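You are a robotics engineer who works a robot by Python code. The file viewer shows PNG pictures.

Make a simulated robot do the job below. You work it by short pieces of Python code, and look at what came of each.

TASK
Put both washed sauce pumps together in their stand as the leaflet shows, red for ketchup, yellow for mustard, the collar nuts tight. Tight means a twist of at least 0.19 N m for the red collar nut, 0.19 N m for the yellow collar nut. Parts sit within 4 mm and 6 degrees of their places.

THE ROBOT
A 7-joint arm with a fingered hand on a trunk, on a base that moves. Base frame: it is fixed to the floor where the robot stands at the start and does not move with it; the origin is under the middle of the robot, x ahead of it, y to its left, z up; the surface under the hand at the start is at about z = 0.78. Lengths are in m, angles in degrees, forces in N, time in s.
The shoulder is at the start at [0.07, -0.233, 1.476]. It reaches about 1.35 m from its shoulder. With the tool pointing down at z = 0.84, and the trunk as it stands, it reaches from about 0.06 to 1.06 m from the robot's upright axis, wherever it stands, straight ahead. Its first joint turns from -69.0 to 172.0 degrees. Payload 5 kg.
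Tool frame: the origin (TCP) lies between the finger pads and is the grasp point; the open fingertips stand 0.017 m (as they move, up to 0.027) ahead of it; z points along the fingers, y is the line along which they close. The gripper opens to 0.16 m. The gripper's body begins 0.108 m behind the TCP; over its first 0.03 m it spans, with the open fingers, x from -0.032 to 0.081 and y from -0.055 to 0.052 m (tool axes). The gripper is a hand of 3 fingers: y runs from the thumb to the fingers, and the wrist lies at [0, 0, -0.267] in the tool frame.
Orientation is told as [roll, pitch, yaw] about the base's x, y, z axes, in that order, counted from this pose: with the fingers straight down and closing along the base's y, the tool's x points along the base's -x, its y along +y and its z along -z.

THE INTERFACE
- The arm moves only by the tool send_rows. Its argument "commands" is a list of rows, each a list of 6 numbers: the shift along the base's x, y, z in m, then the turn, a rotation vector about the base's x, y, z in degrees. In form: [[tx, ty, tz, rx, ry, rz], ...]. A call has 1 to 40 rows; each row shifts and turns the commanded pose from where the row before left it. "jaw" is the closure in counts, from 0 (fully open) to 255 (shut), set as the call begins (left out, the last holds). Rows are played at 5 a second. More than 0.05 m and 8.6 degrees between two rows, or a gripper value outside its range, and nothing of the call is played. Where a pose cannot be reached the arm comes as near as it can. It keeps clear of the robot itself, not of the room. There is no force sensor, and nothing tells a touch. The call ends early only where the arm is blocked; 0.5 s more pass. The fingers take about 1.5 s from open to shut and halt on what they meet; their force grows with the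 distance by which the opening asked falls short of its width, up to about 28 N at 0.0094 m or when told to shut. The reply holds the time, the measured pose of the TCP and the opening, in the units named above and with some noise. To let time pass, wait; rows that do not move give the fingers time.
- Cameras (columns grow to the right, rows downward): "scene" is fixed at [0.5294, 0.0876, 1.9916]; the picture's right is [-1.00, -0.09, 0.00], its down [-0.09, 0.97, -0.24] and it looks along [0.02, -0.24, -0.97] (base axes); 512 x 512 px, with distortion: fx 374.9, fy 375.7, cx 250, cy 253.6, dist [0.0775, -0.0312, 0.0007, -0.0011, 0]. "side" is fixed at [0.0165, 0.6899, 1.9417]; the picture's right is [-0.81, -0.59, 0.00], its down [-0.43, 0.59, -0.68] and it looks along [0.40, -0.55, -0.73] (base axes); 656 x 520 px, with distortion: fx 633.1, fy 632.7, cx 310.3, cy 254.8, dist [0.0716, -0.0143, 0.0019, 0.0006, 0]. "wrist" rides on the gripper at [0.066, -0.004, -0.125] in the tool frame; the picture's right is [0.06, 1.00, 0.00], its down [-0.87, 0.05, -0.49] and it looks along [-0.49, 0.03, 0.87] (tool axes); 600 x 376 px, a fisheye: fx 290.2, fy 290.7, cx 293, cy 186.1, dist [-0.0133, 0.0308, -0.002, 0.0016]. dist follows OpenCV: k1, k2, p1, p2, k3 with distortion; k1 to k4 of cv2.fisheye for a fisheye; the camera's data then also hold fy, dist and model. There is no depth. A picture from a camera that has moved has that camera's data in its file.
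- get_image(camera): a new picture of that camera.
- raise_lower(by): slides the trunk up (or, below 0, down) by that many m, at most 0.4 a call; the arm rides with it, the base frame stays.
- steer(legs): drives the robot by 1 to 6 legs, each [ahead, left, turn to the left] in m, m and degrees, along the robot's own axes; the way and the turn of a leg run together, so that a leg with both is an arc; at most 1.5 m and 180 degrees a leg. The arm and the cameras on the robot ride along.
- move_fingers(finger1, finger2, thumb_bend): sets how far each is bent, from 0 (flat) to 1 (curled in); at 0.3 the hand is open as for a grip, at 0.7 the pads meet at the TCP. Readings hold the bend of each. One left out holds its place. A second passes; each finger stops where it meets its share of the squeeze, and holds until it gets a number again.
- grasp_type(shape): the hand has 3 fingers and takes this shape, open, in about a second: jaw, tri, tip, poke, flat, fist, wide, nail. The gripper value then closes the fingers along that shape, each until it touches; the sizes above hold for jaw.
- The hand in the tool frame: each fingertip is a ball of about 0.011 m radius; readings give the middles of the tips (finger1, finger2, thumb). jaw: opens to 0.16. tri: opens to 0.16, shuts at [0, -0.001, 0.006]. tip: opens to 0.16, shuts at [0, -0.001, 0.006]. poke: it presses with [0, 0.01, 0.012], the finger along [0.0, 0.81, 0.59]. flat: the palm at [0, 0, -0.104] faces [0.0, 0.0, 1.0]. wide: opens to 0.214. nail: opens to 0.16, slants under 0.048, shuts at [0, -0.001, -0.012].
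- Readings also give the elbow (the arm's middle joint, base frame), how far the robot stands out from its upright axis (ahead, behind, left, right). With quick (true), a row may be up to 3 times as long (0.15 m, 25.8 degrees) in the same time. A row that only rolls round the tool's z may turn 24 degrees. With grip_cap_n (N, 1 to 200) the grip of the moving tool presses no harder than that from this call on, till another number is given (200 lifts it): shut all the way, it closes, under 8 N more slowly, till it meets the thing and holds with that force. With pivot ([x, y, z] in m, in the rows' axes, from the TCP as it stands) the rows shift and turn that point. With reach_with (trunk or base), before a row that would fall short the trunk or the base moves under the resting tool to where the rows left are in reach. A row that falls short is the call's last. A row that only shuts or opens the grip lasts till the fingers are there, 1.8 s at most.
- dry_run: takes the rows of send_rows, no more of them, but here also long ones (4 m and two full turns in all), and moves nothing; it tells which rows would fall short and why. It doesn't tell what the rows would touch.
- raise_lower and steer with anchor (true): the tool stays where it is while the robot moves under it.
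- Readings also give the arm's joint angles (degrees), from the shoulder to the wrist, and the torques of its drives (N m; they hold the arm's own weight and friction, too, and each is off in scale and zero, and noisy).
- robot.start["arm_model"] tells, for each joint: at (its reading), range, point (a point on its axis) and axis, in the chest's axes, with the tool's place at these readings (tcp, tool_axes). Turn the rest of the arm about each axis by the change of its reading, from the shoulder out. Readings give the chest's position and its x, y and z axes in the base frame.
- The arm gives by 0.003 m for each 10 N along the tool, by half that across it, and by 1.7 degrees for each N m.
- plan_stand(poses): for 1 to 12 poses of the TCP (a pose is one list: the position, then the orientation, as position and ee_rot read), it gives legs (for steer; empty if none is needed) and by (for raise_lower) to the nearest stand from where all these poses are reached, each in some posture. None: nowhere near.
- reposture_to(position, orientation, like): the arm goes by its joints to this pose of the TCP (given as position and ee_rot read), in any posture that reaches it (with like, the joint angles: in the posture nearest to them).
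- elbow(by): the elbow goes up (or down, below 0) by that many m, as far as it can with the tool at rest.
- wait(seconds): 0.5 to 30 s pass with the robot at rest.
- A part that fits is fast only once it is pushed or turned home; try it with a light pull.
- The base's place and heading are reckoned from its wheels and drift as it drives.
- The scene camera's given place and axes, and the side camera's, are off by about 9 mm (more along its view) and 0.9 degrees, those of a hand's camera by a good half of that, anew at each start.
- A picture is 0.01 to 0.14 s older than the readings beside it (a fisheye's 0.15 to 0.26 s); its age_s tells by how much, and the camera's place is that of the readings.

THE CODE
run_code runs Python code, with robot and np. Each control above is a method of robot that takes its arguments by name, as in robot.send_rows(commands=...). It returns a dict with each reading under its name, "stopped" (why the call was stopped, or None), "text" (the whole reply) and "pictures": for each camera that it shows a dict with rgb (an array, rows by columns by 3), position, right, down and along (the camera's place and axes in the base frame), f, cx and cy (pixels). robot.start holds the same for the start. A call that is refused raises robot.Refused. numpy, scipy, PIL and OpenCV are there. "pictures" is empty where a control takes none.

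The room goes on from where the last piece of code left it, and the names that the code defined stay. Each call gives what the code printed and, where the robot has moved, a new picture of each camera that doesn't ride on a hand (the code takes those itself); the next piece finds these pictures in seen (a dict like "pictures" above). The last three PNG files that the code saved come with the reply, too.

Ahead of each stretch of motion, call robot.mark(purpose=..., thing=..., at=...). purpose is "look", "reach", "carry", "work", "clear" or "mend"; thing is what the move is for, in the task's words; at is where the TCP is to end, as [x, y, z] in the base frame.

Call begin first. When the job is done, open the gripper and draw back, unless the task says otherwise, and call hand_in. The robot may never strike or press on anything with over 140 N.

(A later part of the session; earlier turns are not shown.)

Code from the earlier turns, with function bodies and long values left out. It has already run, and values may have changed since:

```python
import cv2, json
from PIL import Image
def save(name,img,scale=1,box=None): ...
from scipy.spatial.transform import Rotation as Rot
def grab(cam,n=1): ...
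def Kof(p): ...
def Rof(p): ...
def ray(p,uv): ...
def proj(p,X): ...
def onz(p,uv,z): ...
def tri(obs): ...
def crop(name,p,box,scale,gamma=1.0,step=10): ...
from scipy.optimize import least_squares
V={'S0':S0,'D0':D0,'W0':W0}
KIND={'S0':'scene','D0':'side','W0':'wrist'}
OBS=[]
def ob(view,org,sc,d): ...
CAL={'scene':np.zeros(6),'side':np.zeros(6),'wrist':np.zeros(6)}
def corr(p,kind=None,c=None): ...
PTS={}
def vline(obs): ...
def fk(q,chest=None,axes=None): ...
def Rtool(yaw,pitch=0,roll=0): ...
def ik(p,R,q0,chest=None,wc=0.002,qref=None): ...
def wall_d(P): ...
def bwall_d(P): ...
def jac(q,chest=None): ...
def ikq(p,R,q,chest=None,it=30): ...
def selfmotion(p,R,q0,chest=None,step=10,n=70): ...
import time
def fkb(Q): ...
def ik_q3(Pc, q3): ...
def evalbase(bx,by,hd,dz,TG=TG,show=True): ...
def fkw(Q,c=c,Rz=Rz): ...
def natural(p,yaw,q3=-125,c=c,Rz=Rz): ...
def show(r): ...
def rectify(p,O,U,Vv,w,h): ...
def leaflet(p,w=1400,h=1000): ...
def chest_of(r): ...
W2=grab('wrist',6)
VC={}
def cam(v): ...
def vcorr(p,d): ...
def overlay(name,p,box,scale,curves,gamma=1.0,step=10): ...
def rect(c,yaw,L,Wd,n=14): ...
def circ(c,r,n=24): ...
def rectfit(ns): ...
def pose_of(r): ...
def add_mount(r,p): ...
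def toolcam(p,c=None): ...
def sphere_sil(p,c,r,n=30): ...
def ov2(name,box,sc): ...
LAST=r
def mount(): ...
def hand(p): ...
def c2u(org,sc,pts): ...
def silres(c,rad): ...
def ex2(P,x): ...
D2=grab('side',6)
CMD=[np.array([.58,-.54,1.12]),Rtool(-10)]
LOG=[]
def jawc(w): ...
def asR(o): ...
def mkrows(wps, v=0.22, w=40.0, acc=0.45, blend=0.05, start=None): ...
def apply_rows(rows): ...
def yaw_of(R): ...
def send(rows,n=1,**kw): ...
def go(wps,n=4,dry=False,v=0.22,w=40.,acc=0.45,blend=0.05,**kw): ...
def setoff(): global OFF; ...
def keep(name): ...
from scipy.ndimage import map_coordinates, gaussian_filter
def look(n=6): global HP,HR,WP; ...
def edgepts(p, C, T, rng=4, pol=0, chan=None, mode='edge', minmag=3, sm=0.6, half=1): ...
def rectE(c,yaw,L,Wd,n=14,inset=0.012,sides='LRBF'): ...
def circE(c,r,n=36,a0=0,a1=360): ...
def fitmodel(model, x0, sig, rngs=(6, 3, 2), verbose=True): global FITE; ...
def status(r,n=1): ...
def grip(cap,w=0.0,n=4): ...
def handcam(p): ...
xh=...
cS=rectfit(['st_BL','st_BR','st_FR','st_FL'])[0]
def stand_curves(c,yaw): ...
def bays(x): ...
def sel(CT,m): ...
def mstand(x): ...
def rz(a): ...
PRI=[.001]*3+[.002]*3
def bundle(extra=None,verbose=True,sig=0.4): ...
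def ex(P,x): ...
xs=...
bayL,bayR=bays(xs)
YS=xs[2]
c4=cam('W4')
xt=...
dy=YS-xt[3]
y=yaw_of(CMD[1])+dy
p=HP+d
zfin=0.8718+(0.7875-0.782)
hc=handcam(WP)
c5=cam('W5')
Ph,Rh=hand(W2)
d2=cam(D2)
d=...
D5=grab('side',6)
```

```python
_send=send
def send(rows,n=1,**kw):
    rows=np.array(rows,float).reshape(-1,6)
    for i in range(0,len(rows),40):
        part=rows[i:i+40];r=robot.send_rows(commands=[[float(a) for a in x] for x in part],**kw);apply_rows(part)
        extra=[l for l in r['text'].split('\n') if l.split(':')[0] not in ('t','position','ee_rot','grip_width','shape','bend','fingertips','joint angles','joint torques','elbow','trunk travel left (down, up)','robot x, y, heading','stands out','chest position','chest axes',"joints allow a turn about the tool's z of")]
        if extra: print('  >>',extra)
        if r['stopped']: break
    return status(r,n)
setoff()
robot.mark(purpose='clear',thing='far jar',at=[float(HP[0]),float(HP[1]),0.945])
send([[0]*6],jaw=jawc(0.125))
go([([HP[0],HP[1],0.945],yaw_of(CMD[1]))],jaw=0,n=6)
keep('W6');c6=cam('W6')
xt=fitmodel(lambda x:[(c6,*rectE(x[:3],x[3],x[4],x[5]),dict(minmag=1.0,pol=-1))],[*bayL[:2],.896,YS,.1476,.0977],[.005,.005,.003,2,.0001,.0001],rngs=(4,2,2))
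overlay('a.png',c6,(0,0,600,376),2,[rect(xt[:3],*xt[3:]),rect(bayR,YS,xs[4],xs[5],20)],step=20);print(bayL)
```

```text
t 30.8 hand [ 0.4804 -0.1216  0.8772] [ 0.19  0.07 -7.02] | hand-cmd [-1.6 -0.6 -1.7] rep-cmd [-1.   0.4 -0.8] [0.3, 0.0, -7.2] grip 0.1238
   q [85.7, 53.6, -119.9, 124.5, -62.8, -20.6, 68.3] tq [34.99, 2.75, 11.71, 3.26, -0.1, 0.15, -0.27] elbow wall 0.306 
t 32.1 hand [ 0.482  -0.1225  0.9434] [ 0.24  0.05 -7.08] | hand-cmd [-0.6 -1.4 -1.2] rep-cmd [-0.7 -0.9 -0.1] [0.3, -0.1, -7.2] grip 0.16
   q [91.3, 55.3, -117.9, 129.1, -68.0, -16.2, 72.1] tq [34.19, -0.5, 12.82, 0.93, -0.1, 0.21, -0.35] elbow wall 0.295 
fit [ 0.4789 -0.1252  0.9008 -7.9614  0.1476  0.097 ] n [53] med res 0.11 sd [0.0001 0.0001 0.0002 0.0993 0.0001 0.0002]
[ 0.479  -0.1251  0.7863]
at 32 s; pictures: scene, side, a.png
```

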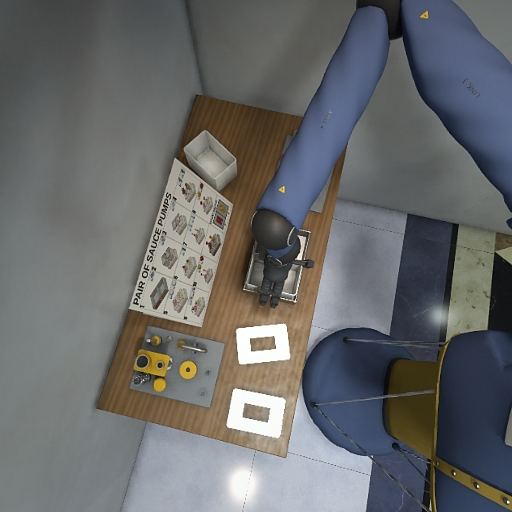

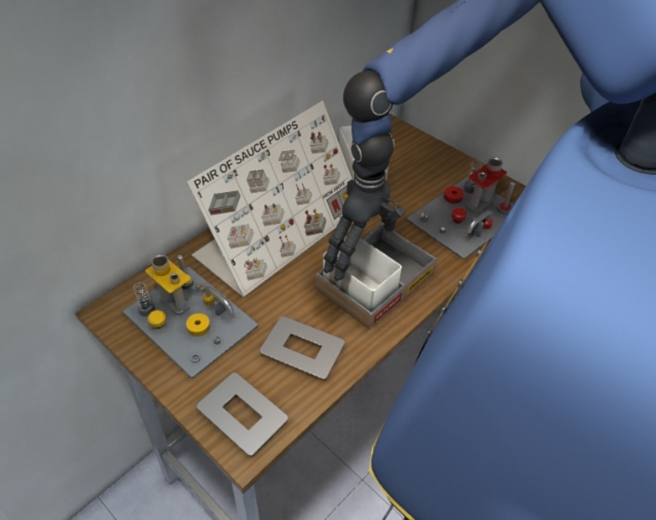

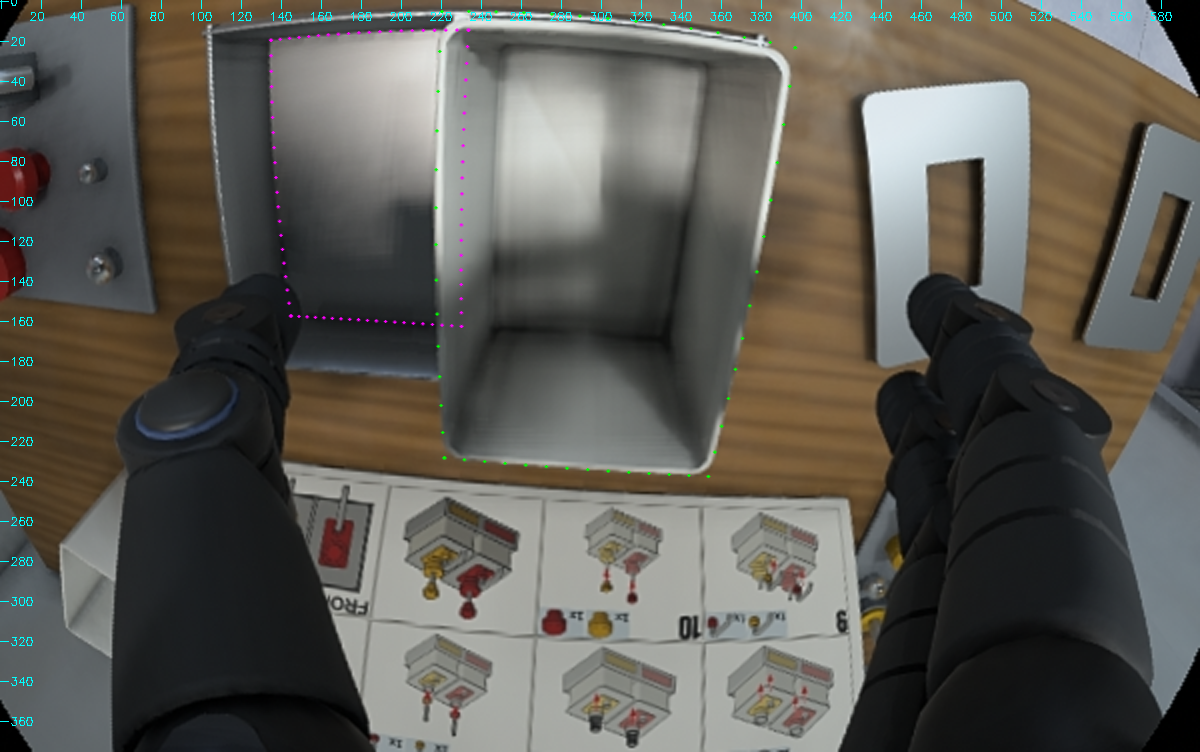

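```python
xt=fitmodel(lambda x:[(c6,*rectE(x[:3],x[3],.1476,.0977,sides='LRB'),dict(minmag=1.0,pol=-1))],[*bayL[:2],.896,YS],[.005,.005,.003,2],rngs=(4,2,2))
overlay('a.png',c6,(200,0,410,250),4,[rect(xt[:3],xt[3],.1476,.0977)])
Image.fromarray(leaflet(c6,1680,1200)[480:]).save('b.png')
```

```text
fit [ 0.4798 -0.1252  0.8996 -7.8396] n [39] med res 0.12 sd [0.0002 0.0001 0.0002 0.109 ]
at 32 s; pictures: a.png, b.png
```

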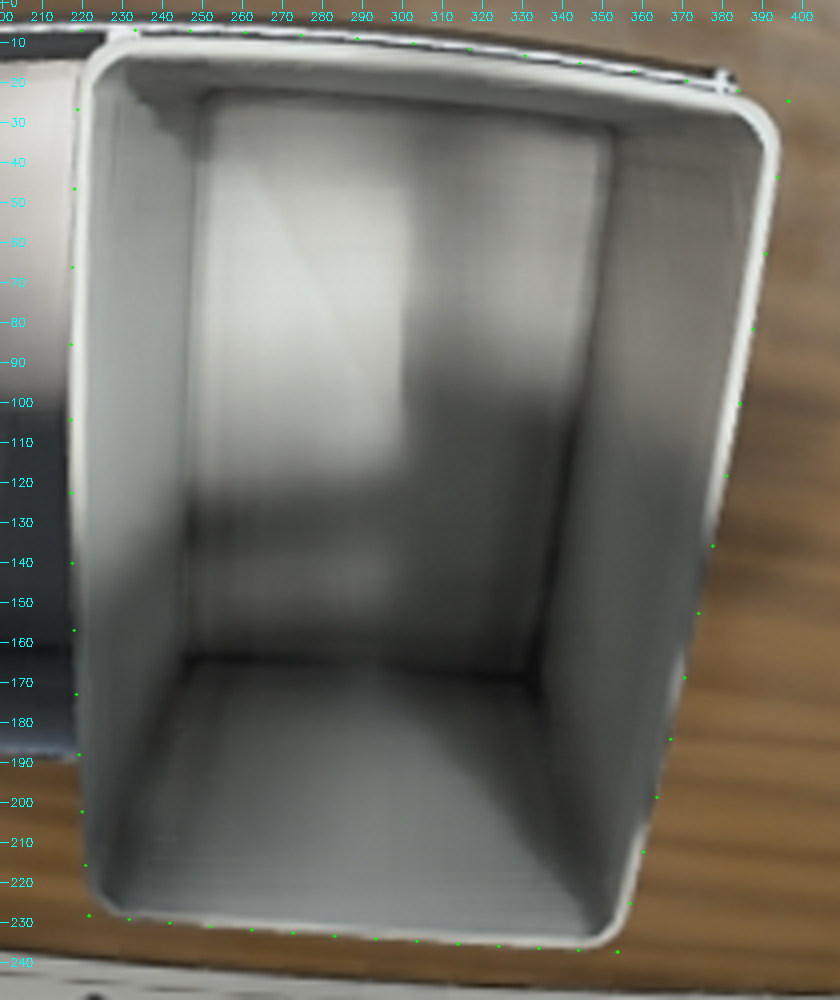

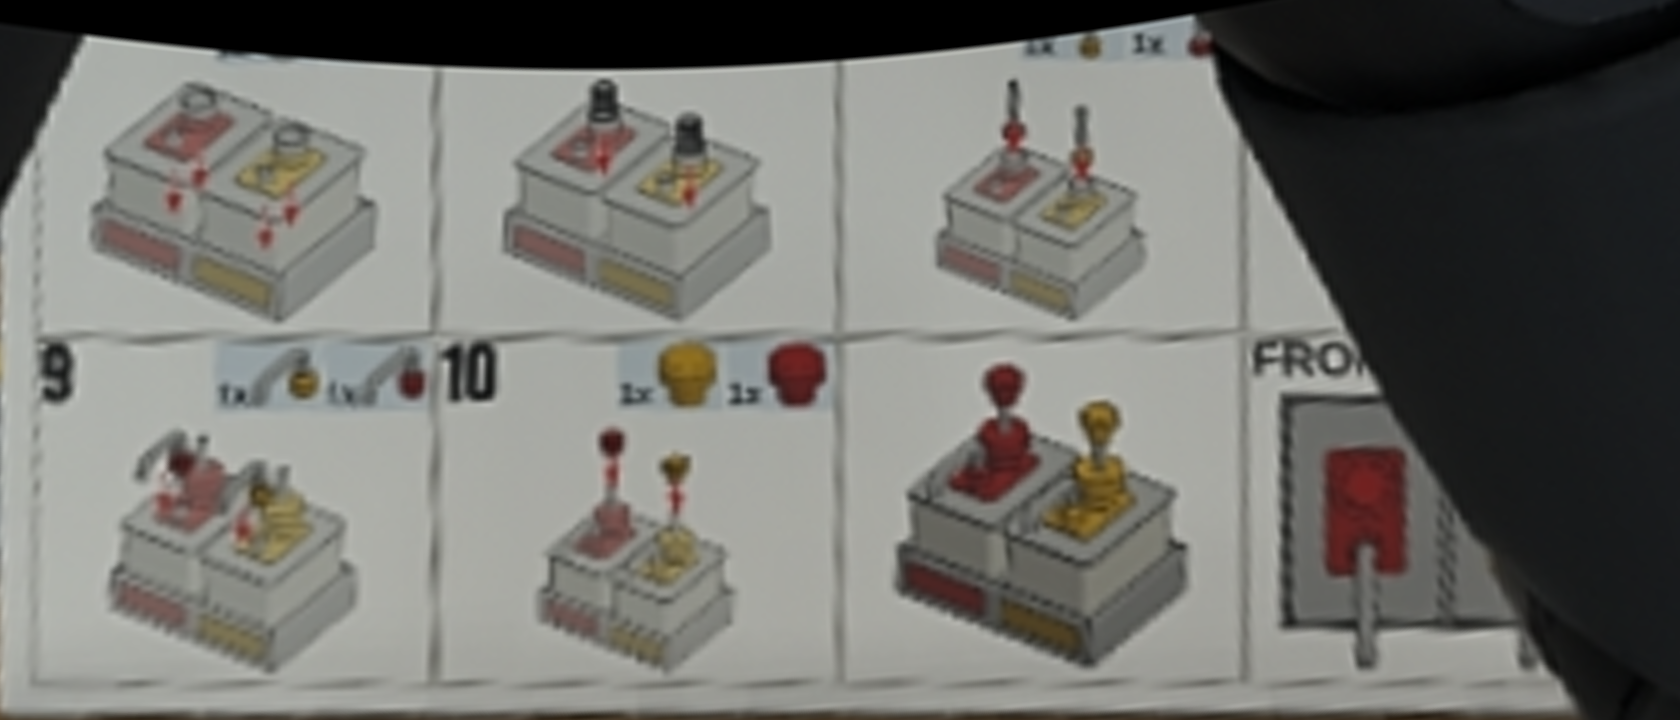

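```python
cT1,y1,*_=rectfit(['T1a','T1b','T1c','T1d']);print(cT1,y1)
setoff()
robot.mark(purpose='reach',thing='near jar',at=[float(cT1[0]),float(cT1[1]),0.877])
go([([0.57,-0.40,0.975],28),([cT1[0]-0.005,cT1[1],0.965],y1+90),([cT1[0],cT1[1],0.935],y1+90)],n=6,jaw=0,blend=0.08)
keep('W7');c7=cam('W7')
xt=fitmodel(lambda x:[(c7,*rectE(x[:3],x[3],x[4],x[5]),dict(minmag=1.0,pol=-1))],[*cT1,y1,.1476,.0977],[.005,.005,.0001,2,.005,.005],rngs=(8,4,2,2))
overlay('a.png',c7,(0,0,600,376),2,[rect(xt[:3],*xt[3:]),np.array(list(PTS.values()))],step=20,gamma=.8);
```

```text
[ 0.7166 -0.494   0.8878] -40.14078162048367
t 35.3 hand [ 0.7166 -0.4947  0.9348] [ 0.1   0.11 49.95] | hand-cmd [-0.6 -2.1 -1.4] rep-cmd [-0.3 -0.8 -0.7] [0.1, -0.1, 50.1] grip 0.16
   q [94.4, 57.0, -122.3, 75.1, -62.7, 9.2, -35.7] tq [42.63, -2.51, 14.85, -5.52, -0.08, 0.18, -0.24] elbow wall 0.284 
fit [  0.7186  -0.4941   0.8878 -40.1595   0.1496   0.0996] n [53] med res 0.10 sd [0.0001 0.0001 0.0001 0.0813 0.0001 0.0001]
at 35 s; pictures: scene, side, a.png
```

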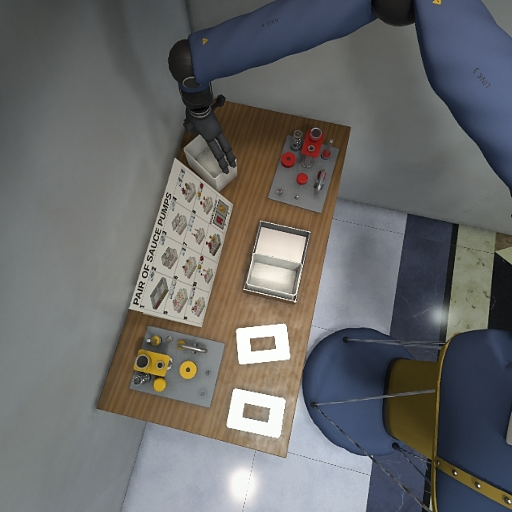

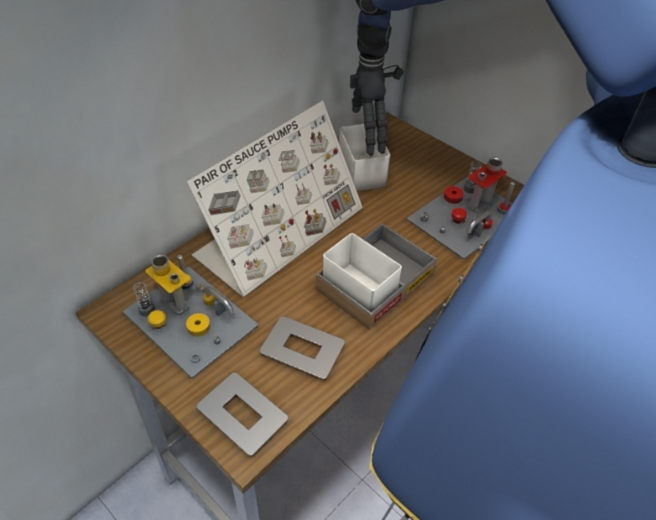

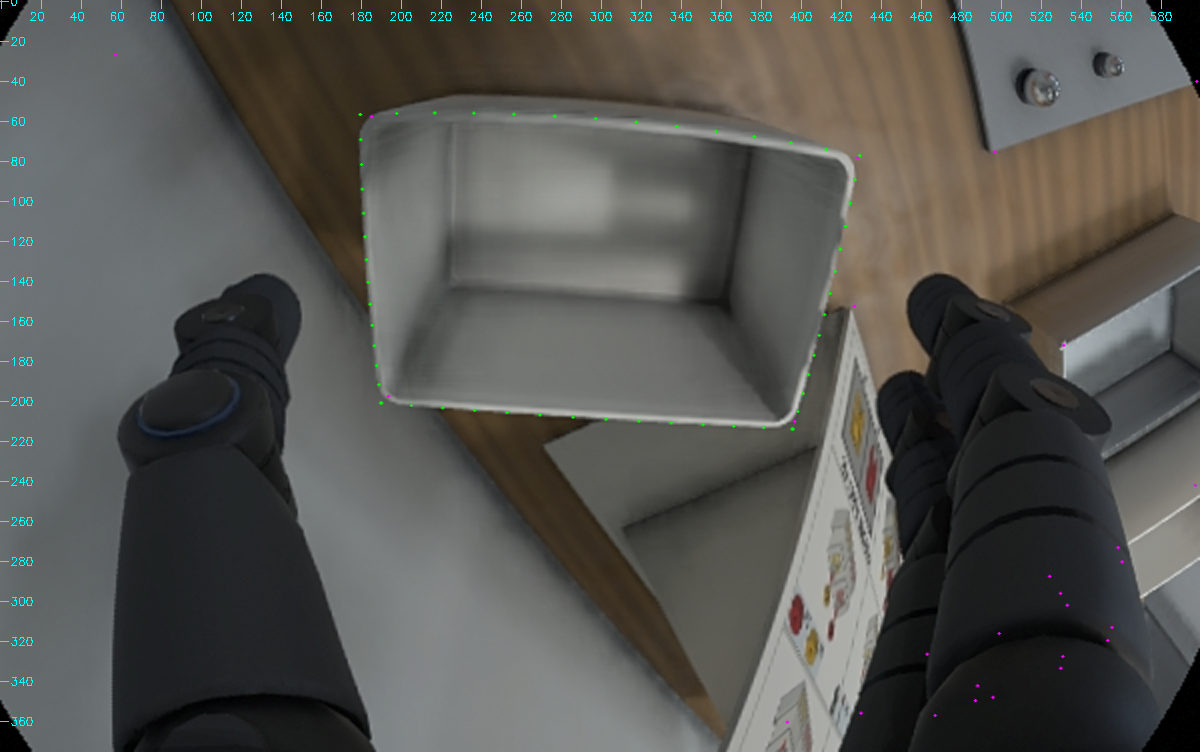

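```python
setoff()
go([([0.7180,-0.4941,0.877],49.85)],v=0.1,jaw=0)
grip(18);print(LAST['fingertips'],LAST['bend'])
hc=handcam(WP)
xh=fitmodel(lambda x:[(hc,*rectE(x[:3],x[3],x[4],x[5]),dict(minmag=1.0,pol=-1))],[0,-.002,.013,90,.148,.098],[.005,.005,.003,2,.0003,.0003],rngs=(8,4,2,2))
overlay('a.png',hc,(0,0,600,376),2,[rect(xh[:3],*xh[3:])],step=20,gamma=.7);
```

```text
t 36.9 hand [ 0.7176 -0.4942  0.8759] [ 0.07 -0.08 49.99] | hand-cmd [-1.1 -2.2 -2.5] rep-cmd [-0.5 -0.4 -0.2] [0.1, -0.1, 50.1] grip 0.16
   q [89.1, 55.3, -121.7, 71.8, -58.6, 8.9, -36.1] tq [43.92, 0.8, 13.22, -5.25, 0.05, 0.23, -0.4] elbow wall 0.296 
t 37.9 hand [ 0.7176 -0.4943  0.876 ] [-0.   -0.09 49.97] | hand-cmd [-1.  -2.3 -2.4] rep-cmd [-0.5 -0.5 -0.1] [0.0, -0.1, 49.8] grip 0.1485
   q [89.1, 55.3, -121.7, 71.9, -58.5, 8.8, -36.0] tq [43.7, -0.02, 13.11, -5.67, -0.22, 0.28, -0.46] elbow wall 0.293 
[[0.015, 0.084, 0.0071], [-0.0148, 0.0835, 0.0072], [0.0004, -0.084, 0.0062]] [0.33, 0.33, 0.33]
fit [-0.0002 -0.0009  0.0122 90.0679  0.1479  0.0982] n [47] med res 0.20 sd [0.0002 0.0001 0.0002 0.0923 0.0003 0.0002]
at 38 s; pictures: scene, side, a.png
```

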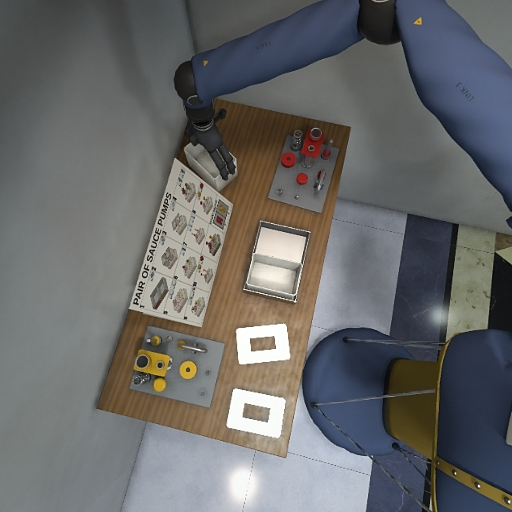

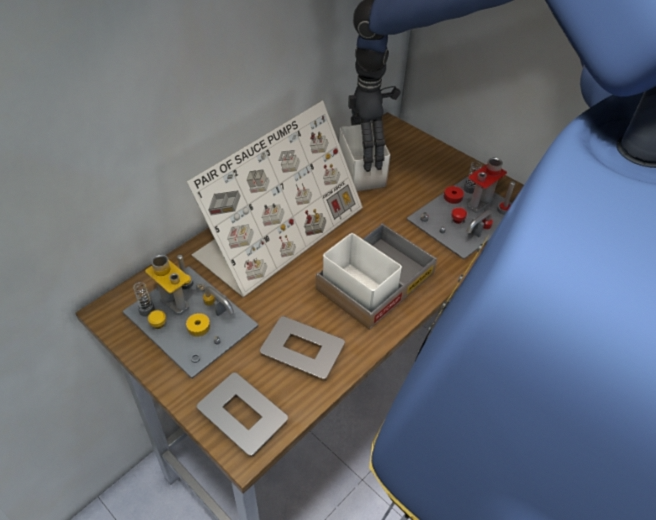

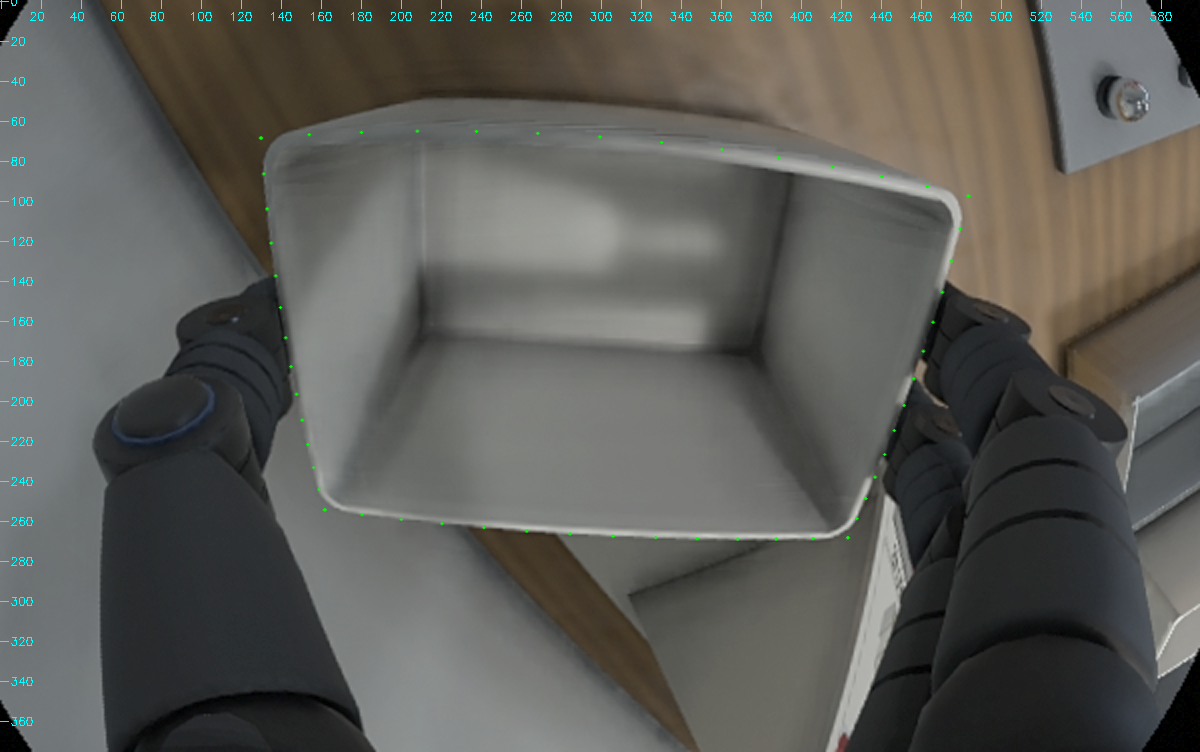

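```python
y=YS+90-(xh[3]-90);t=bayR-rz(y)@xh[:3];print(t,y);zT1=HP[2]
setoff()
robot.mark(purpose='carry',thing='near jar',at=[float(t[0]),float(t[1]),0.884])
go([([0.708,-0.50,0.965],50),([0.545,-0.46,0.97],72),([t[0],t[1]-0.004,0.965],y),([t[0],t[1],0.942],y,0.1)],blend=0.06,n=6)
keep('W8');c8=cam('W8')
xt=fitmodel(lambda x:[(c8,*rectE(x[:3],x[3],.148,.098),dict(minmag=1.0))],[*(HP+rz(yaw_of(HR))@xh[:3]),YS],[.005,.005,.003,2],rngs=(3,2,2))
overlay('a.png',c8,(0,0,600,376),2,[rect(xt[:3],xt[3],.148,.098),rect([*bayL[:2],.897],YS,.148,.098),np.r_[np.array(list(PTS.values())),rect(cS+[.002,0,0],YS,.163,.229,30)]],step=20,gamma=.8);
```

```text
[ 0.4623 -0.2391  0.7741] 82.04143625802492
t 41.1 hand [ 0.4619 -0.2394  0.9443] [ 0.22  0.15 81.89] | hand-cmd [-1.3 -2.6 -0.1] rep-cmd [-1.2  0.3  1.4] [0.2, 0.0, 81.8] grip 0.1477
   q [98.3, 67.6, -125.0, 127.0, -66.1, -13.6, -31.6] tq [29.86, -3.22, 13.67, 1.6, 0.01, 0.16, -0.33] elbow wall 0.226 
fit [ 0.462  -0.2396  0.956  -8.2689] n [43] med res 0.21 sd [0.0001 0.0001 0.0001 0.0761]
at 41 s; pictures: scene, side, a.png
```

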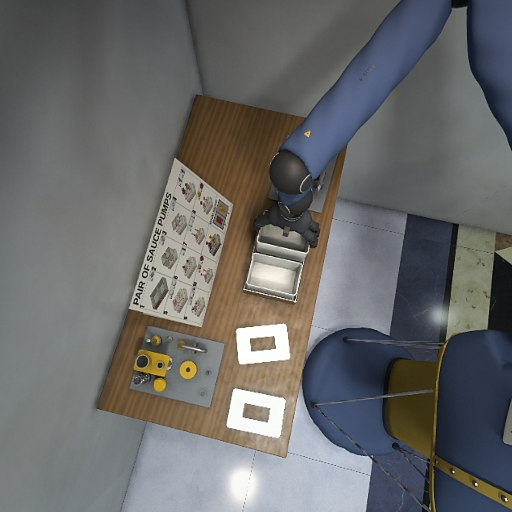

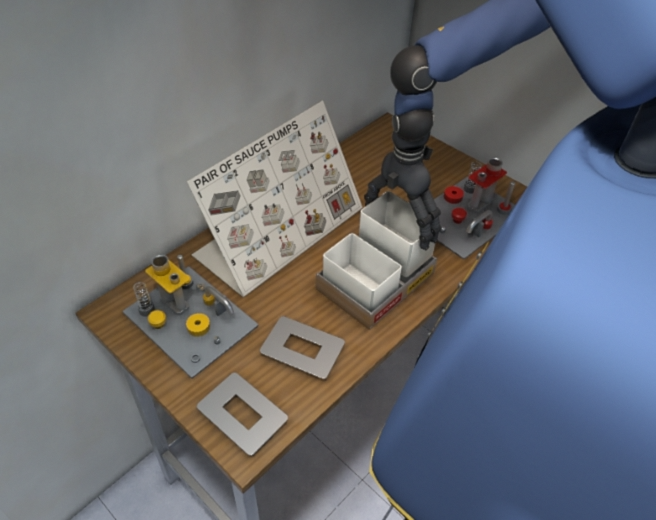

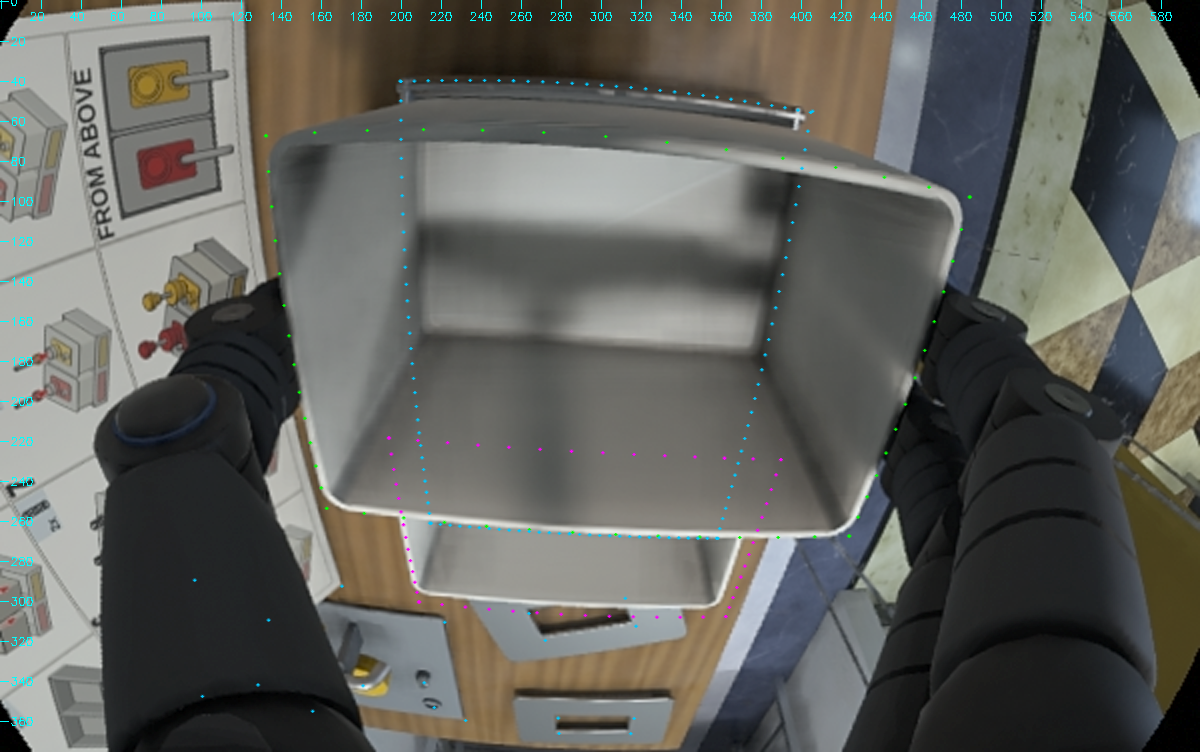

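```python
S8=grab('scene',6);D8=grab('side',6)
cs=[rect([*bayL[:2],.897],YS,.148,.098),rect([*bayL[:2],.891],YS,.148,.098),np.r_[np.array(list(PTS.values())),rect(cS+[.002,0,0],YS,.163,.229,30)]]
overlay('a.png',cam(D8),(305,190,445,335),7,cs)
overlay('b.png',cam(S8),(230,220,330,320),10,cs)
overlay('c.png',c8,(150,245,390,376),5,cs);
```

```text
at 41 s; pictures: a.png, b.png, c.png
```

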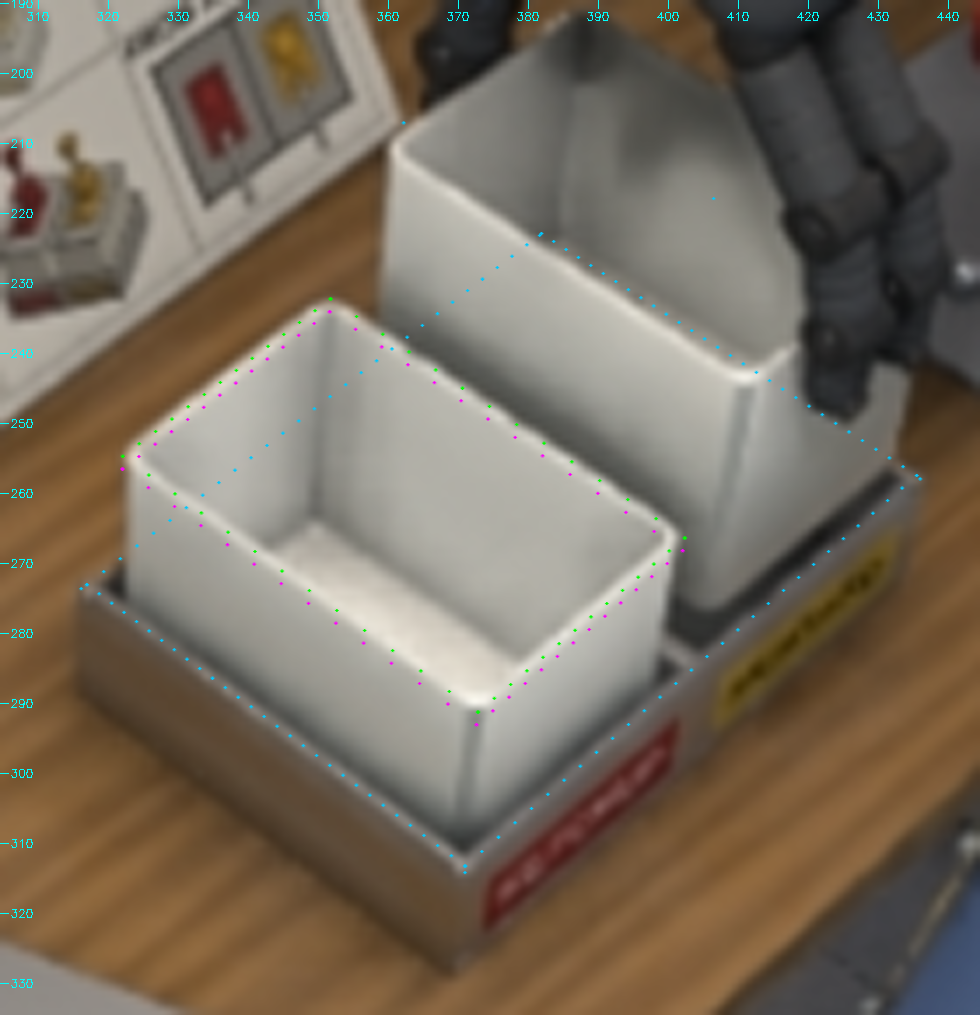

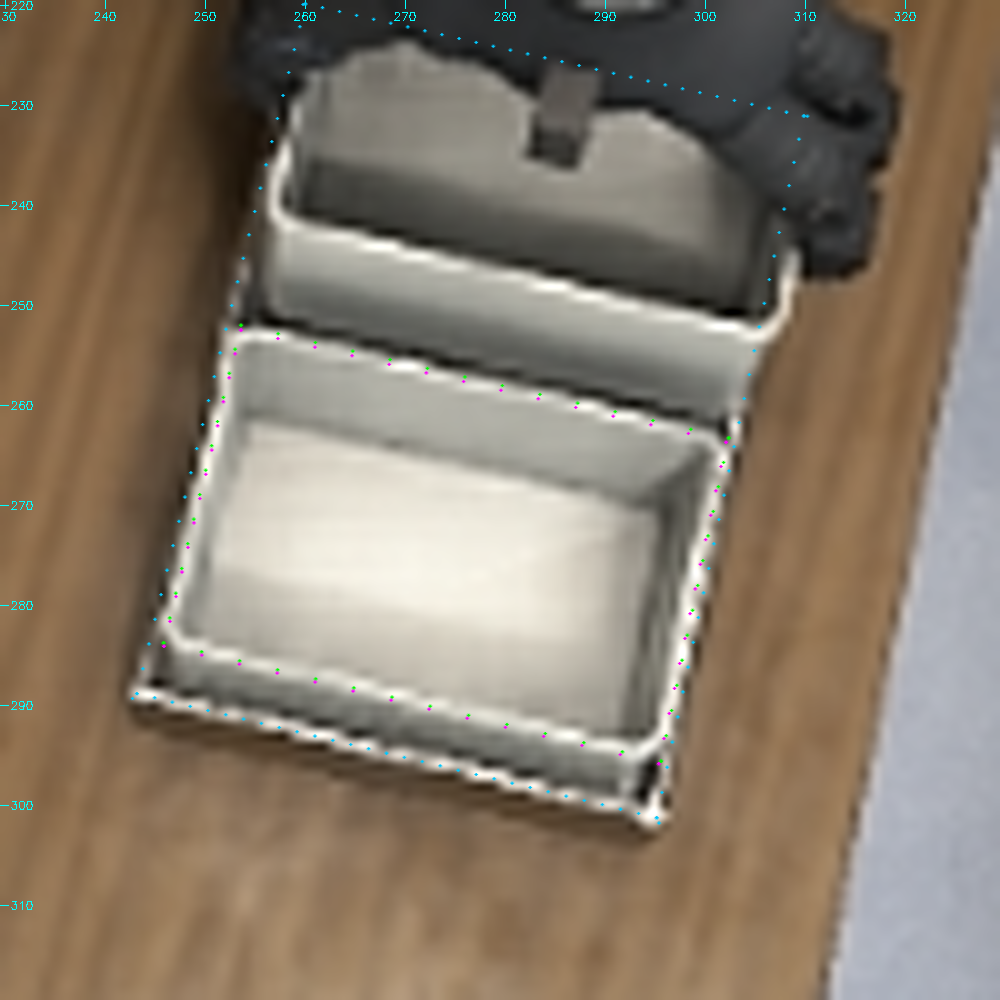

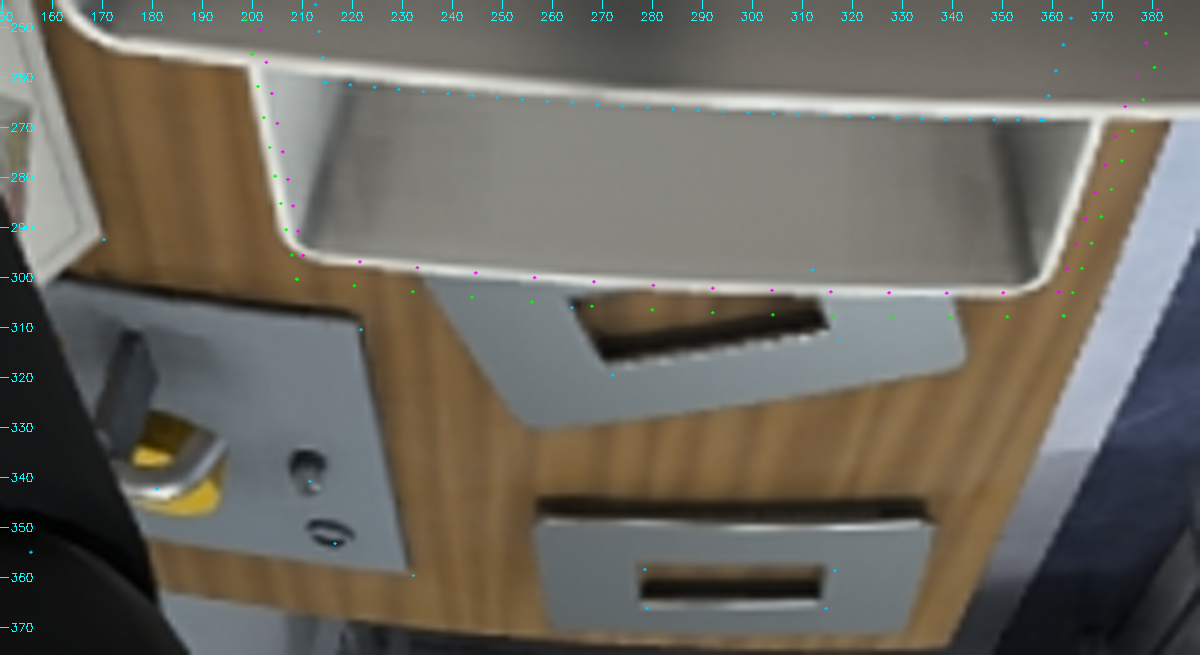

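```python
def tiles(name,v,names,half=9,sc=10,cols=6,gamma=.8):
    p=cam(v);out=[];meta=[]
    for n in names:
        u=proj(p,PTS[n])[0]
        if not(3<u[0]<596 and 3<u[1]<372): continue
        s=(np.arange(2*half*sc)-half*sc)/sc;X,Y=np.meshgrid(u[0]+s,u[1]+s)
        im=cv2.remap(p['rgb'],X.astype(np.float32),Y.astype(np.float32),cv2.INTER_CUBIC).astype(float);lo,hi=im.min(),im.max();im=np.ascontiguousarray((255*((im-lo)/(hi-lo))**gamma).astype(np.uint8))
        cv2.drawMarker(im,(half*sc,half*sc),(0,255,0),cv2.MARKER_CROSS,7);cv2.putText(im,v+' '+n,(2,12),0,.4,(0,255,255),1);im[0]=255;im[:,0]=255;out.append(im);meta.append((v,n,u))
    return out,meta
def sheet(name,lst,cols=6):
    global META
    ims=[];META=[]
    for v,names in lst:
        a,b=tiles(None,v,names);ims+=a;META+=b
    while len(ims)%cols: ims.append(ims[0]*0)
    Image.fromarray(np.vstack([np.hstack(ims[i:i+cols]) for i in range(0,len(ims),cols)])).save(name)
sheet('a.png',[('W8',['st_BR','st_FR','lf_BL','yt_FR','yt_FL','L1a','L1c','L1d','L2a','L2b','L2c','L2d']),('W7',['rt_BL','lf_BR','st_BR']),('W6',['rt_FL','rt_BL','st_FR','st_FL','L1b','L1c','L2a','L2b','L2c','L2d','lf_BL']),('W5',['rt_FL','rt_BL','st_FR','L1b','L1c','L1a','L1d','yt_FL','lf_BL'])])
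print([(m[0],m[1]) for m in META])
```

```text
[('W8', 'st_BR'), ('W8', 'st_FR'), ('W8', 'lf_BL'), ('W8', 'yt_FR'), ('W8', 'yt_FL'), ('W8', 'L1a'), ('W8', 'L1c'), ('W8', 'L1d'), ('W8', 'L2a'), ('W8', 'L2b'), ('W8', 'L2c'), ('W8', 'L2d'), ('W7', 'rt_BL'), ('W7', 'lf_BR'), ('W7', 'st_BR'), ('W6', 'rt_BL'), ('W6', 'st_FR'), ('W6', 'st_FL'), ('W6', 'L1b'), ('W6', 'L1c'), ('W6', 'L2a'), ('W6', 'L2b'), ('W6', 'L2c'), ('W6', 'L2d'), ('W6', 'lf_BL'), ('W5', 'rt_FL'), ('W5', 'rt_BL'), ('W5', 'st_FR'), ('W5', 'L1b'), ('W5', 'L1c'), ('W5', 'L1a'), ('W5', 'L1d'), ('W5', 'yt_FL'), ('W5', 'lf_BL')]
at 41 s; pictures: a.png
```

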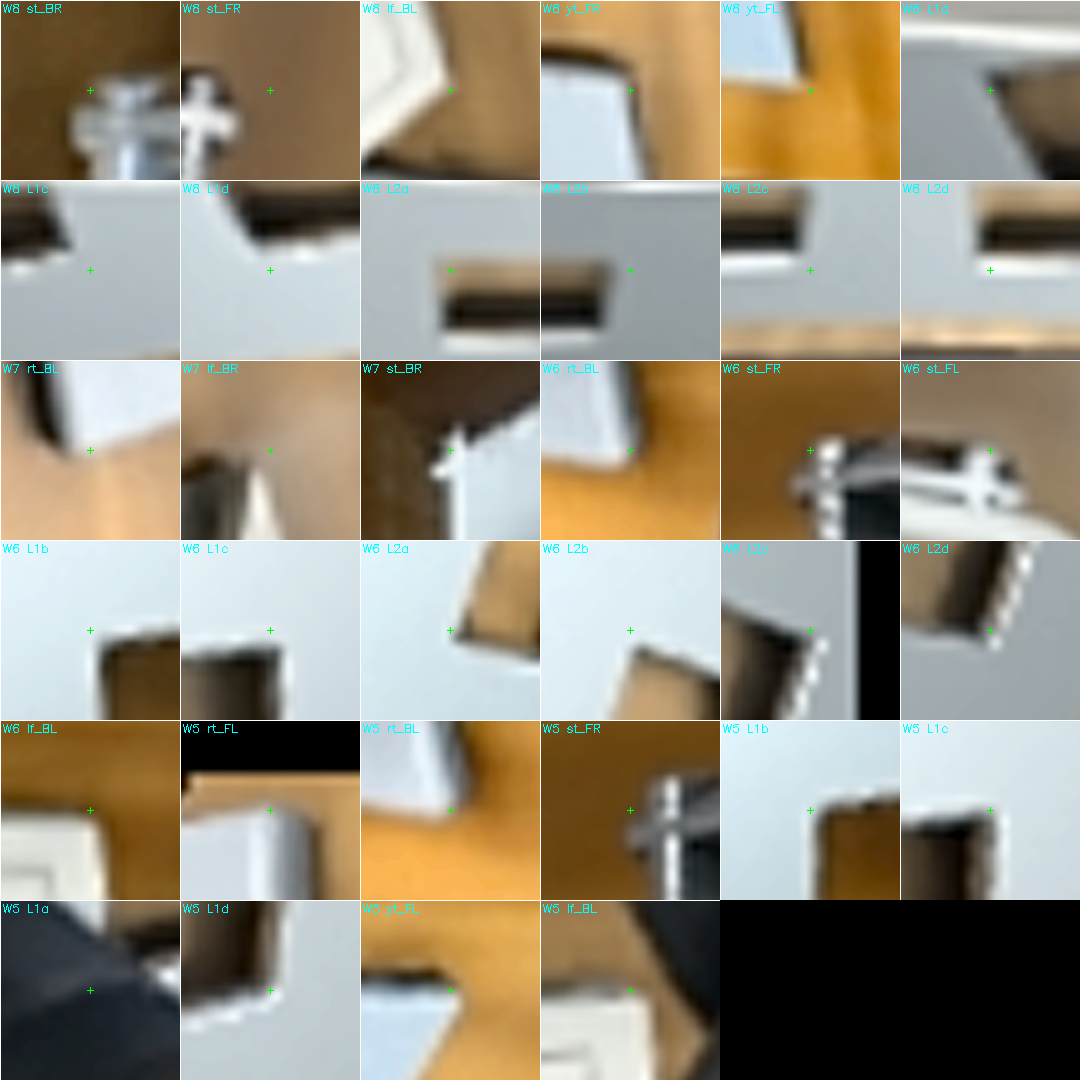

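```python
def patch(p,X,U,Vv,half,res):
    s=np.arange(-half,half+1)*res;A,B=np.meshgrid(s,s);uv=proj(p,(X+A[...,None]*U+B[...,None]*Vv).reshape(-1,3)).reshape(len(s),len(s),2).astype(np.float32)
    H,Wd=p['rgb'].shape[:2];m=half//3
    c=uv[m:-m,m:-m]
    if c.min()<2 or c[...,0].max()>Wd-3 or c[...,1].max()>H-3 or ((X-p['position'])@p['along'])<0.02: return None,None
    J=np.array([uv[half,half+1]-uv[half,half],uv[half+1,half]-uv[half,half]])/res;rs=1/np.linalg.svd(J)[1][-1]
    g=cv2.remap(p['rgb'].astype(np.float32).mean(2),uv[...,0],uv[...,1],cv2.INTER_CUBIC,borderMode=cv2.BORDER_REPLICATE)
    return g,rs
def match(ref,rr,g,rg,res,m):
    if rg>rr: ref=gaussian_filter(ref,0.6*np.sqrt(rg**2-rr**2)/res)
    elif rr>rg: g=gaussian_filter(g,0.6*np.sqrt(rr**2-rg**2)/res)
    N=cv2.matchTemplate(g,np.ascontiguousarray(ref[m:-m,m:-m]),cv2.TM_CCOEFF_NORMED);j,i=np.unravel_index(N.argmax(),N.shape)
    if not(0<i<2*m and 0<j<2*m): return None
    Hh=-np.array([[N[j,i+1]+N[j,i-1]-2*N[j,i],(N[j+1,i+1]+N[j-1,i-1]-N[j+1,i-1]-N[j-1,i+1])/4],[0,N[j+1,i]+N[j-1,i]-2*N[j,i]]]);Hh[1,0]=Hh[0,1]
    ev=np.linalg.eigvalsh(Hh)
    if ev[0]<=0 or ev[0]<0.12*ev[1]: return None
    d=np.linalg.solve(Hh,[(N[j,i+1]-N[j,i-1])/2,(N[j+1,i]-N[j-1,i])/2])
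    return N[j,i],(np.array([i,j])+d-m)*res
lU=PTS['lf_BR']-PTS['lf_BL'];lV=(PTS['lf_TL']+PTS['lf_TR']-PTS['lf_BL']-PTS['lf_BR'])/2
nU=lU/np.linalg.norm(lU);nV=lV-nU*(lV@nU);nV/=np.linalg.norm(nV)
FEAT={}
for i,a in enumerate(np.linspace(.05,.96,13)):
    for j,b in enumerate(np.linspace(.05,.95,10)): FEAT['F%02d_%d'%(i,j)]=(PTS['lf_BL']+a*lU+b*lV,nU,nV,.0006)
EXx,EYy=np.array([1.,0,0]),np.array([0,1.,0])
def autoobs(views,feats,thr=.9):
    global OBS
    OBS=[o for o in OBS if not(o[1] in feats)]
    cams={v:cam(v) for v in views};cnt={v:0 for v in views}
    for n,(X,U,Vv,res) in feats.items():
        P={}
        for v in views:
            g,rs=patch(cams[v],X,U,Vv,33,res)
            if g is not None and rs<.0035 and g[11:-11,11:-11].std()>4: P[v]=(g,rs)
        best=None
        for v in sorted(P,key=lambda v:P[v][1])[:5]:
            ms={}
            for w_ in P:
                if w_==v: continue
                m=match(*P[v],*P[w_],res,11)
                if m and m[0]>thr: ms[w_]=m[1]
            if ms and (best is None or len(ms)>len(best[1])): best=(v,ms)
        if best:
            best[1][best[0]]=np.zeros(2);PTS[n]=X.copy()
            for v,d in best[1].items(): OBS.append((v,n,proj(cams[v],X+d[0]*U+d[1]*Vv)[0]));cnt[v]+=1
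    print(cnt)
autoobs(['D0','S0','W0','W1','W2','W4','W5','W6','W7','W8'],FEAT)
def tileobs(d):
    for (v,n),(dx,dy,*nn) in d.items():
        u=[m[2] for m in META if m[0]==v and m[1]==n][0];OBS.append((v,nn[0] if nn else n,u+[dx,dy]))
tileobs({('W8','st_BR'):(3.7,3.5,'sx_BR'),('W8','st_FR'):(-7.3,3.2,'sx_FR'),('W8','lf_BL'):(-.2,-.7),('W8','yt_FR'):(-.1,-2.2),('W8','yt_FL'):(-1.2,-.2),('W8','L1a'):(-.5,-1.7),('W8','L1c'):(-1.7,-1.7),('W8','L1d'):(-1.2,-1.7),('W8','L2a'):(-1.3,-1),('W8','L2b'):(-1.9,-.9),('W8','L2c'):(-1,-.4),('W8','L2d'):(-1.1,0),
 ('W7','rt_BL'):(-1.7,.8),('W7','lf_BR'):(-1.5,1.0),('W7','st_BR'):(.6,1.0,'sx_BR'),('W6','rt_BL'):(-.2,1.8),('W6','st_FR'):(1.9,2.7,'sx_FR'),('W6','st_FL'):(-1.2,3.8,'sx_FL'),('W6','L1b'):(.7,1.4),('W6','L1c'):(1.2,1.6),('W6','L2a'):(.2,.9),('W6','L2b'):(.7,1.6),('W6','L2c'):(1.5,1.1),('W6','L2d'):(.7,1.8),('W6','lf_BL'):(.6,.3),
 ('W5','rt_FL'):(.4,-.3),('W5','rt_BL'):(.2,.9),('W5','st_FR'):(4.2,1.7,'sx_FR'),('W5','L1b'):(.5,-.2),('W5','L1c'):(.7,.0),('W5','L1d'):(1.1,.8),('W5','yt_FL'):(1.2,-.1),('W5','lf_BL'):(1.8,.4)})
ob('W4',(40,0),6,dict(sx_FR=(381,149)));ob('W1',(330,85),7,dict(sx_FR=(231,147),sx_FL=(1085,324),sx_BR=(92,802)));ob('W2',(370,0),5,dict(sx_BR=(430,233),sx_BL=(927,376)))
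```

```text
{'D0': 94, 'S0': 9, 'W0': 28, 'W1': 70, 'W2': 25, 'W4': 32, 'W5': 18, 'W6': 43, 'W7': 7, 'W8': 23}
at 41 s; pictures: none, as the robot has not moved
```

```python
VLOG={}
for v in V:
    if KIND[v]=='wrist':
        Ph,Rh=hand(V[v]);c=[l for l in LOG if np.linalg.norm(l['hp']-Ph)<4e-4]
        if c: VLOG[v]=(c[-1]['rep'],c[-1]['rot'],c[-1]['cmd'])
VLOG['W0']=(np.array(robot.start['position']),[0,0,.1],np.array(robot.start['position']));VLOG['W1']=(np.array([0.3398,-0.3757,1.1243]),[.2,.1,-5.4],np.array([0.3398,-0.3757,1.1243]));VLOG['W2']=(np.array([0.5803,-0.5401,1.1199]),[0,0,-9.9],np.array([.58,-.54,1.12]))
def ex3(P,x):
    F=np.array([P[n] for n in P if n[0]=='F' or n[:3]=='lf_']);F=F-F.mean(0);nn=np.linalg.svd(F,full_matrices=False)[2][2];nn*=np.sign(nn[2])
    z=np.array([P[n][2] for n in P if n[:3]=='sx_'])
    return np.r_[ex2(P,x),F@nn/0.0003,(z-z.mean())/.0005]
PRI=[.0012]*3+[.002]*3
t0=time.time();bundle(ex3,sig=.3);print(time.time()-t0)
def compare():
    for v in VC:
        if v not in VLOG: continue
        Ph,Rh=hand(V[v]);pc=corr(V[v])['position'];Rc=Rot.from_rotvec(VC[v][3:]).as_matrix();Pt=pc+VC[v][:3]+Rc@(Ph-pc)
        e=Rot.from_matrix(Rc@Rh@np.diag([-1,1,-1.])).as_euler('xyz',degrees=True)
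        print(v,Pt,'true-cam',((Pt-Ph)*1000).round(1),'true-rep',((Pt-VLOG[v][0])*1000).round(1),'true-cmd',((Pt-VLOG[v][2])*1000).round(1),'rot-cam',np.degrees(VC[v][3:]).round(2),'rot-rep',(e-VLOG[v][1]).round(2))
compare()
```

```text
rms 0.5171433066094875
scene [ 3.1 -0.3  7.9] [-0.41 -0.3  -0.24]
side [0.7 4.7 3.3] [-0.65 -0.23 -0.34]
wrist [-5.2  1.9  6.8] [-0.   -0.08 -0.67]
 wrist sd [0.5 0.4 0.8] [0.07 0.08 0.11]
W0 [ 0.7  4.7 -0.2] [ 0.09 -0.04 -0.01]
W1 [0.5 1.7 0.2] [ 0.03 -0.04 -0.03]
W2 [ 1.8 -1.7 -0.8] [-0.16 -0.04 -0.07]
W4 [-0.3  0.4 -0.2] [0.03 0.06 0.03]
W5 [ 0.8 -0.1 -0.8] [ 0.01  0.11 -0.05]
W6 [-1.3  0.1 -1.9] [ 0.03 -0.16  0.03]
W8 [-0.9 -0.7  4.9] [-0.06  0.03  0.05]
W7 [-0.6  0.2 -0.9] [-0.01  0.06 -0.01]
  big W4 lf_BL [1.1 0. ]
  big D0 F01_0 [-1.1  0.3]
  big W8 F07_3 [0.  1.4]
26.231189727783203
W0 [ 0.4028 -0.562   1.1212] true-cam [ 0.8  4.9 -0.2] true-rep [-1.5  2.7 -1.5] true-cmd [-1.5  2.7 -1.5] rot-cam [ 0.09 -0.04 -0.01] rot-rep [-0.04  0.16 -0.2 ]
W1 [ 0.3386 -0.3762  1.1216] true-cam [0.5 1.7 0.2] true-rep [-1.2 -0.5 -2.7] true-cmd [-1.2 -0.5 -2.7] rot-cam [ 0.03 -0.04 -0.03] rot-rep [-0.24 -0.01  0.03]
W2 [ 0.5801 -0.5417  1.1166] true-cam [ 1.9 -2.2 -0.8] true-rep [-0.2 -1.6 -3.3] true-cmd [ 0.1 -1.7 -3.4] rot-cam [-0.16 -0.04 -0.07] rot-rep [-0.14 -0.15 -0.05]
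W4 [ 0.4769 -0.1224  0.937 ] true-cam [-0.4  0.5 -0.3] true-rep [-1.7  0.1 -1.2] true-cmd [-1.8 -0.2 -0.9] rot-cam [0.03 0.06 0.03] rot-rep [-0.19  0.14 -0.1 ]
W5 [ 0.4804 -0.1216  0.8785] true-cam [ 0.6 -0.2 -0.9] true-rep [-0.6 -0.2 -2.3] true-cmd [-1.6 -0.6 -0.4] rot-cam [ 0.01  0.11 -0.05] rot-rep [-0.15  0.24  0.01]
W6 [ 0.4811 -0.1224  0.9416] true-cam [-0.9  0.2 -1.8] true-rep [-0.8 -0.4 -2.9] true-cmd [-1.5 -1.3 -3. ] rot-cam [ 0.03 -0.16  0.03] rot-rep [-0.   -0.01  0.15]
W8 [ 0.4609 -0.2402  0.9492] true-cam [-1.  -0.8  4.8] true-rep [-1.2 -3.8  3.4] true-cmd [-2.3 -3.5  4.7] rot-cam [-0.06  0.03  0.05] rot-rep [0.04 0.21 0.13]
W7 [ 0.7159 -0.4945  0.9338] true-cam [-0.7  0.1 -0.9] true-rep [-1.  -1.2 -1.7] true-cmd [-1.3 -2.  -2.4] rot-cam [-0.01  0.06 -0.01] rot-rep [ 0.03  0.26 -0.16]
at 41 s; pictures: none, as the robot has not moved
```

```python
A=grab('wrist',3);print(A['position'],A['age_s'])
r=robot.wait(seconds=0.5);status(r,6);keep('W8b')
def shift(a,b,box):
    x0,y0,x1,y1=box;return np.round(cv2.phaseCorrelate(a[y0:y1,x0:x1].mean(2),b[y0:y1,x0:x1].mean(2))[0],2)
for box in [(190,270,380,376),(20,10,125,130),(190,25,420,55)]: print(shift(V['W8']['rgb'],A['rgb'],box),shift(V['W8']['rgb'],WP['rgb'],box))
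c8=cam('W8b');overlay('c.png',c8,(150,245,390,376),5,cs[:1]+[np.array([PTS[n] for n in PTS if n[0] in 'Ly'])]);
```

```text
[ 0.4571 -0.305   1.0695] 0.253
t 41.6 hand [ 0.4624 -0.2393  0.9448] [ 0.17  0.07 81.89] | hand-cmd [-0.9 -2.6  0.4] rep-cmd [-0.8  0.4  1.9] [0.2, -0.1, 81.8] grip 0.1477
   q [98.3, 67.7, -125.0, 127.0, -66.1, -13.5, -31.7] tq [29.56, -3.75, 13.24, 1.04, -0.08, 0.17, -0.3] elbow wall 0.226 
[-0.01 -0.  ] [-0.13  0.68]
[-0.   -0.01] [-4.01 -0.88]
[-0.02 -0.02] [ 1.47 -1.13]
at 42 s; pictures: scene, side, c.png
```

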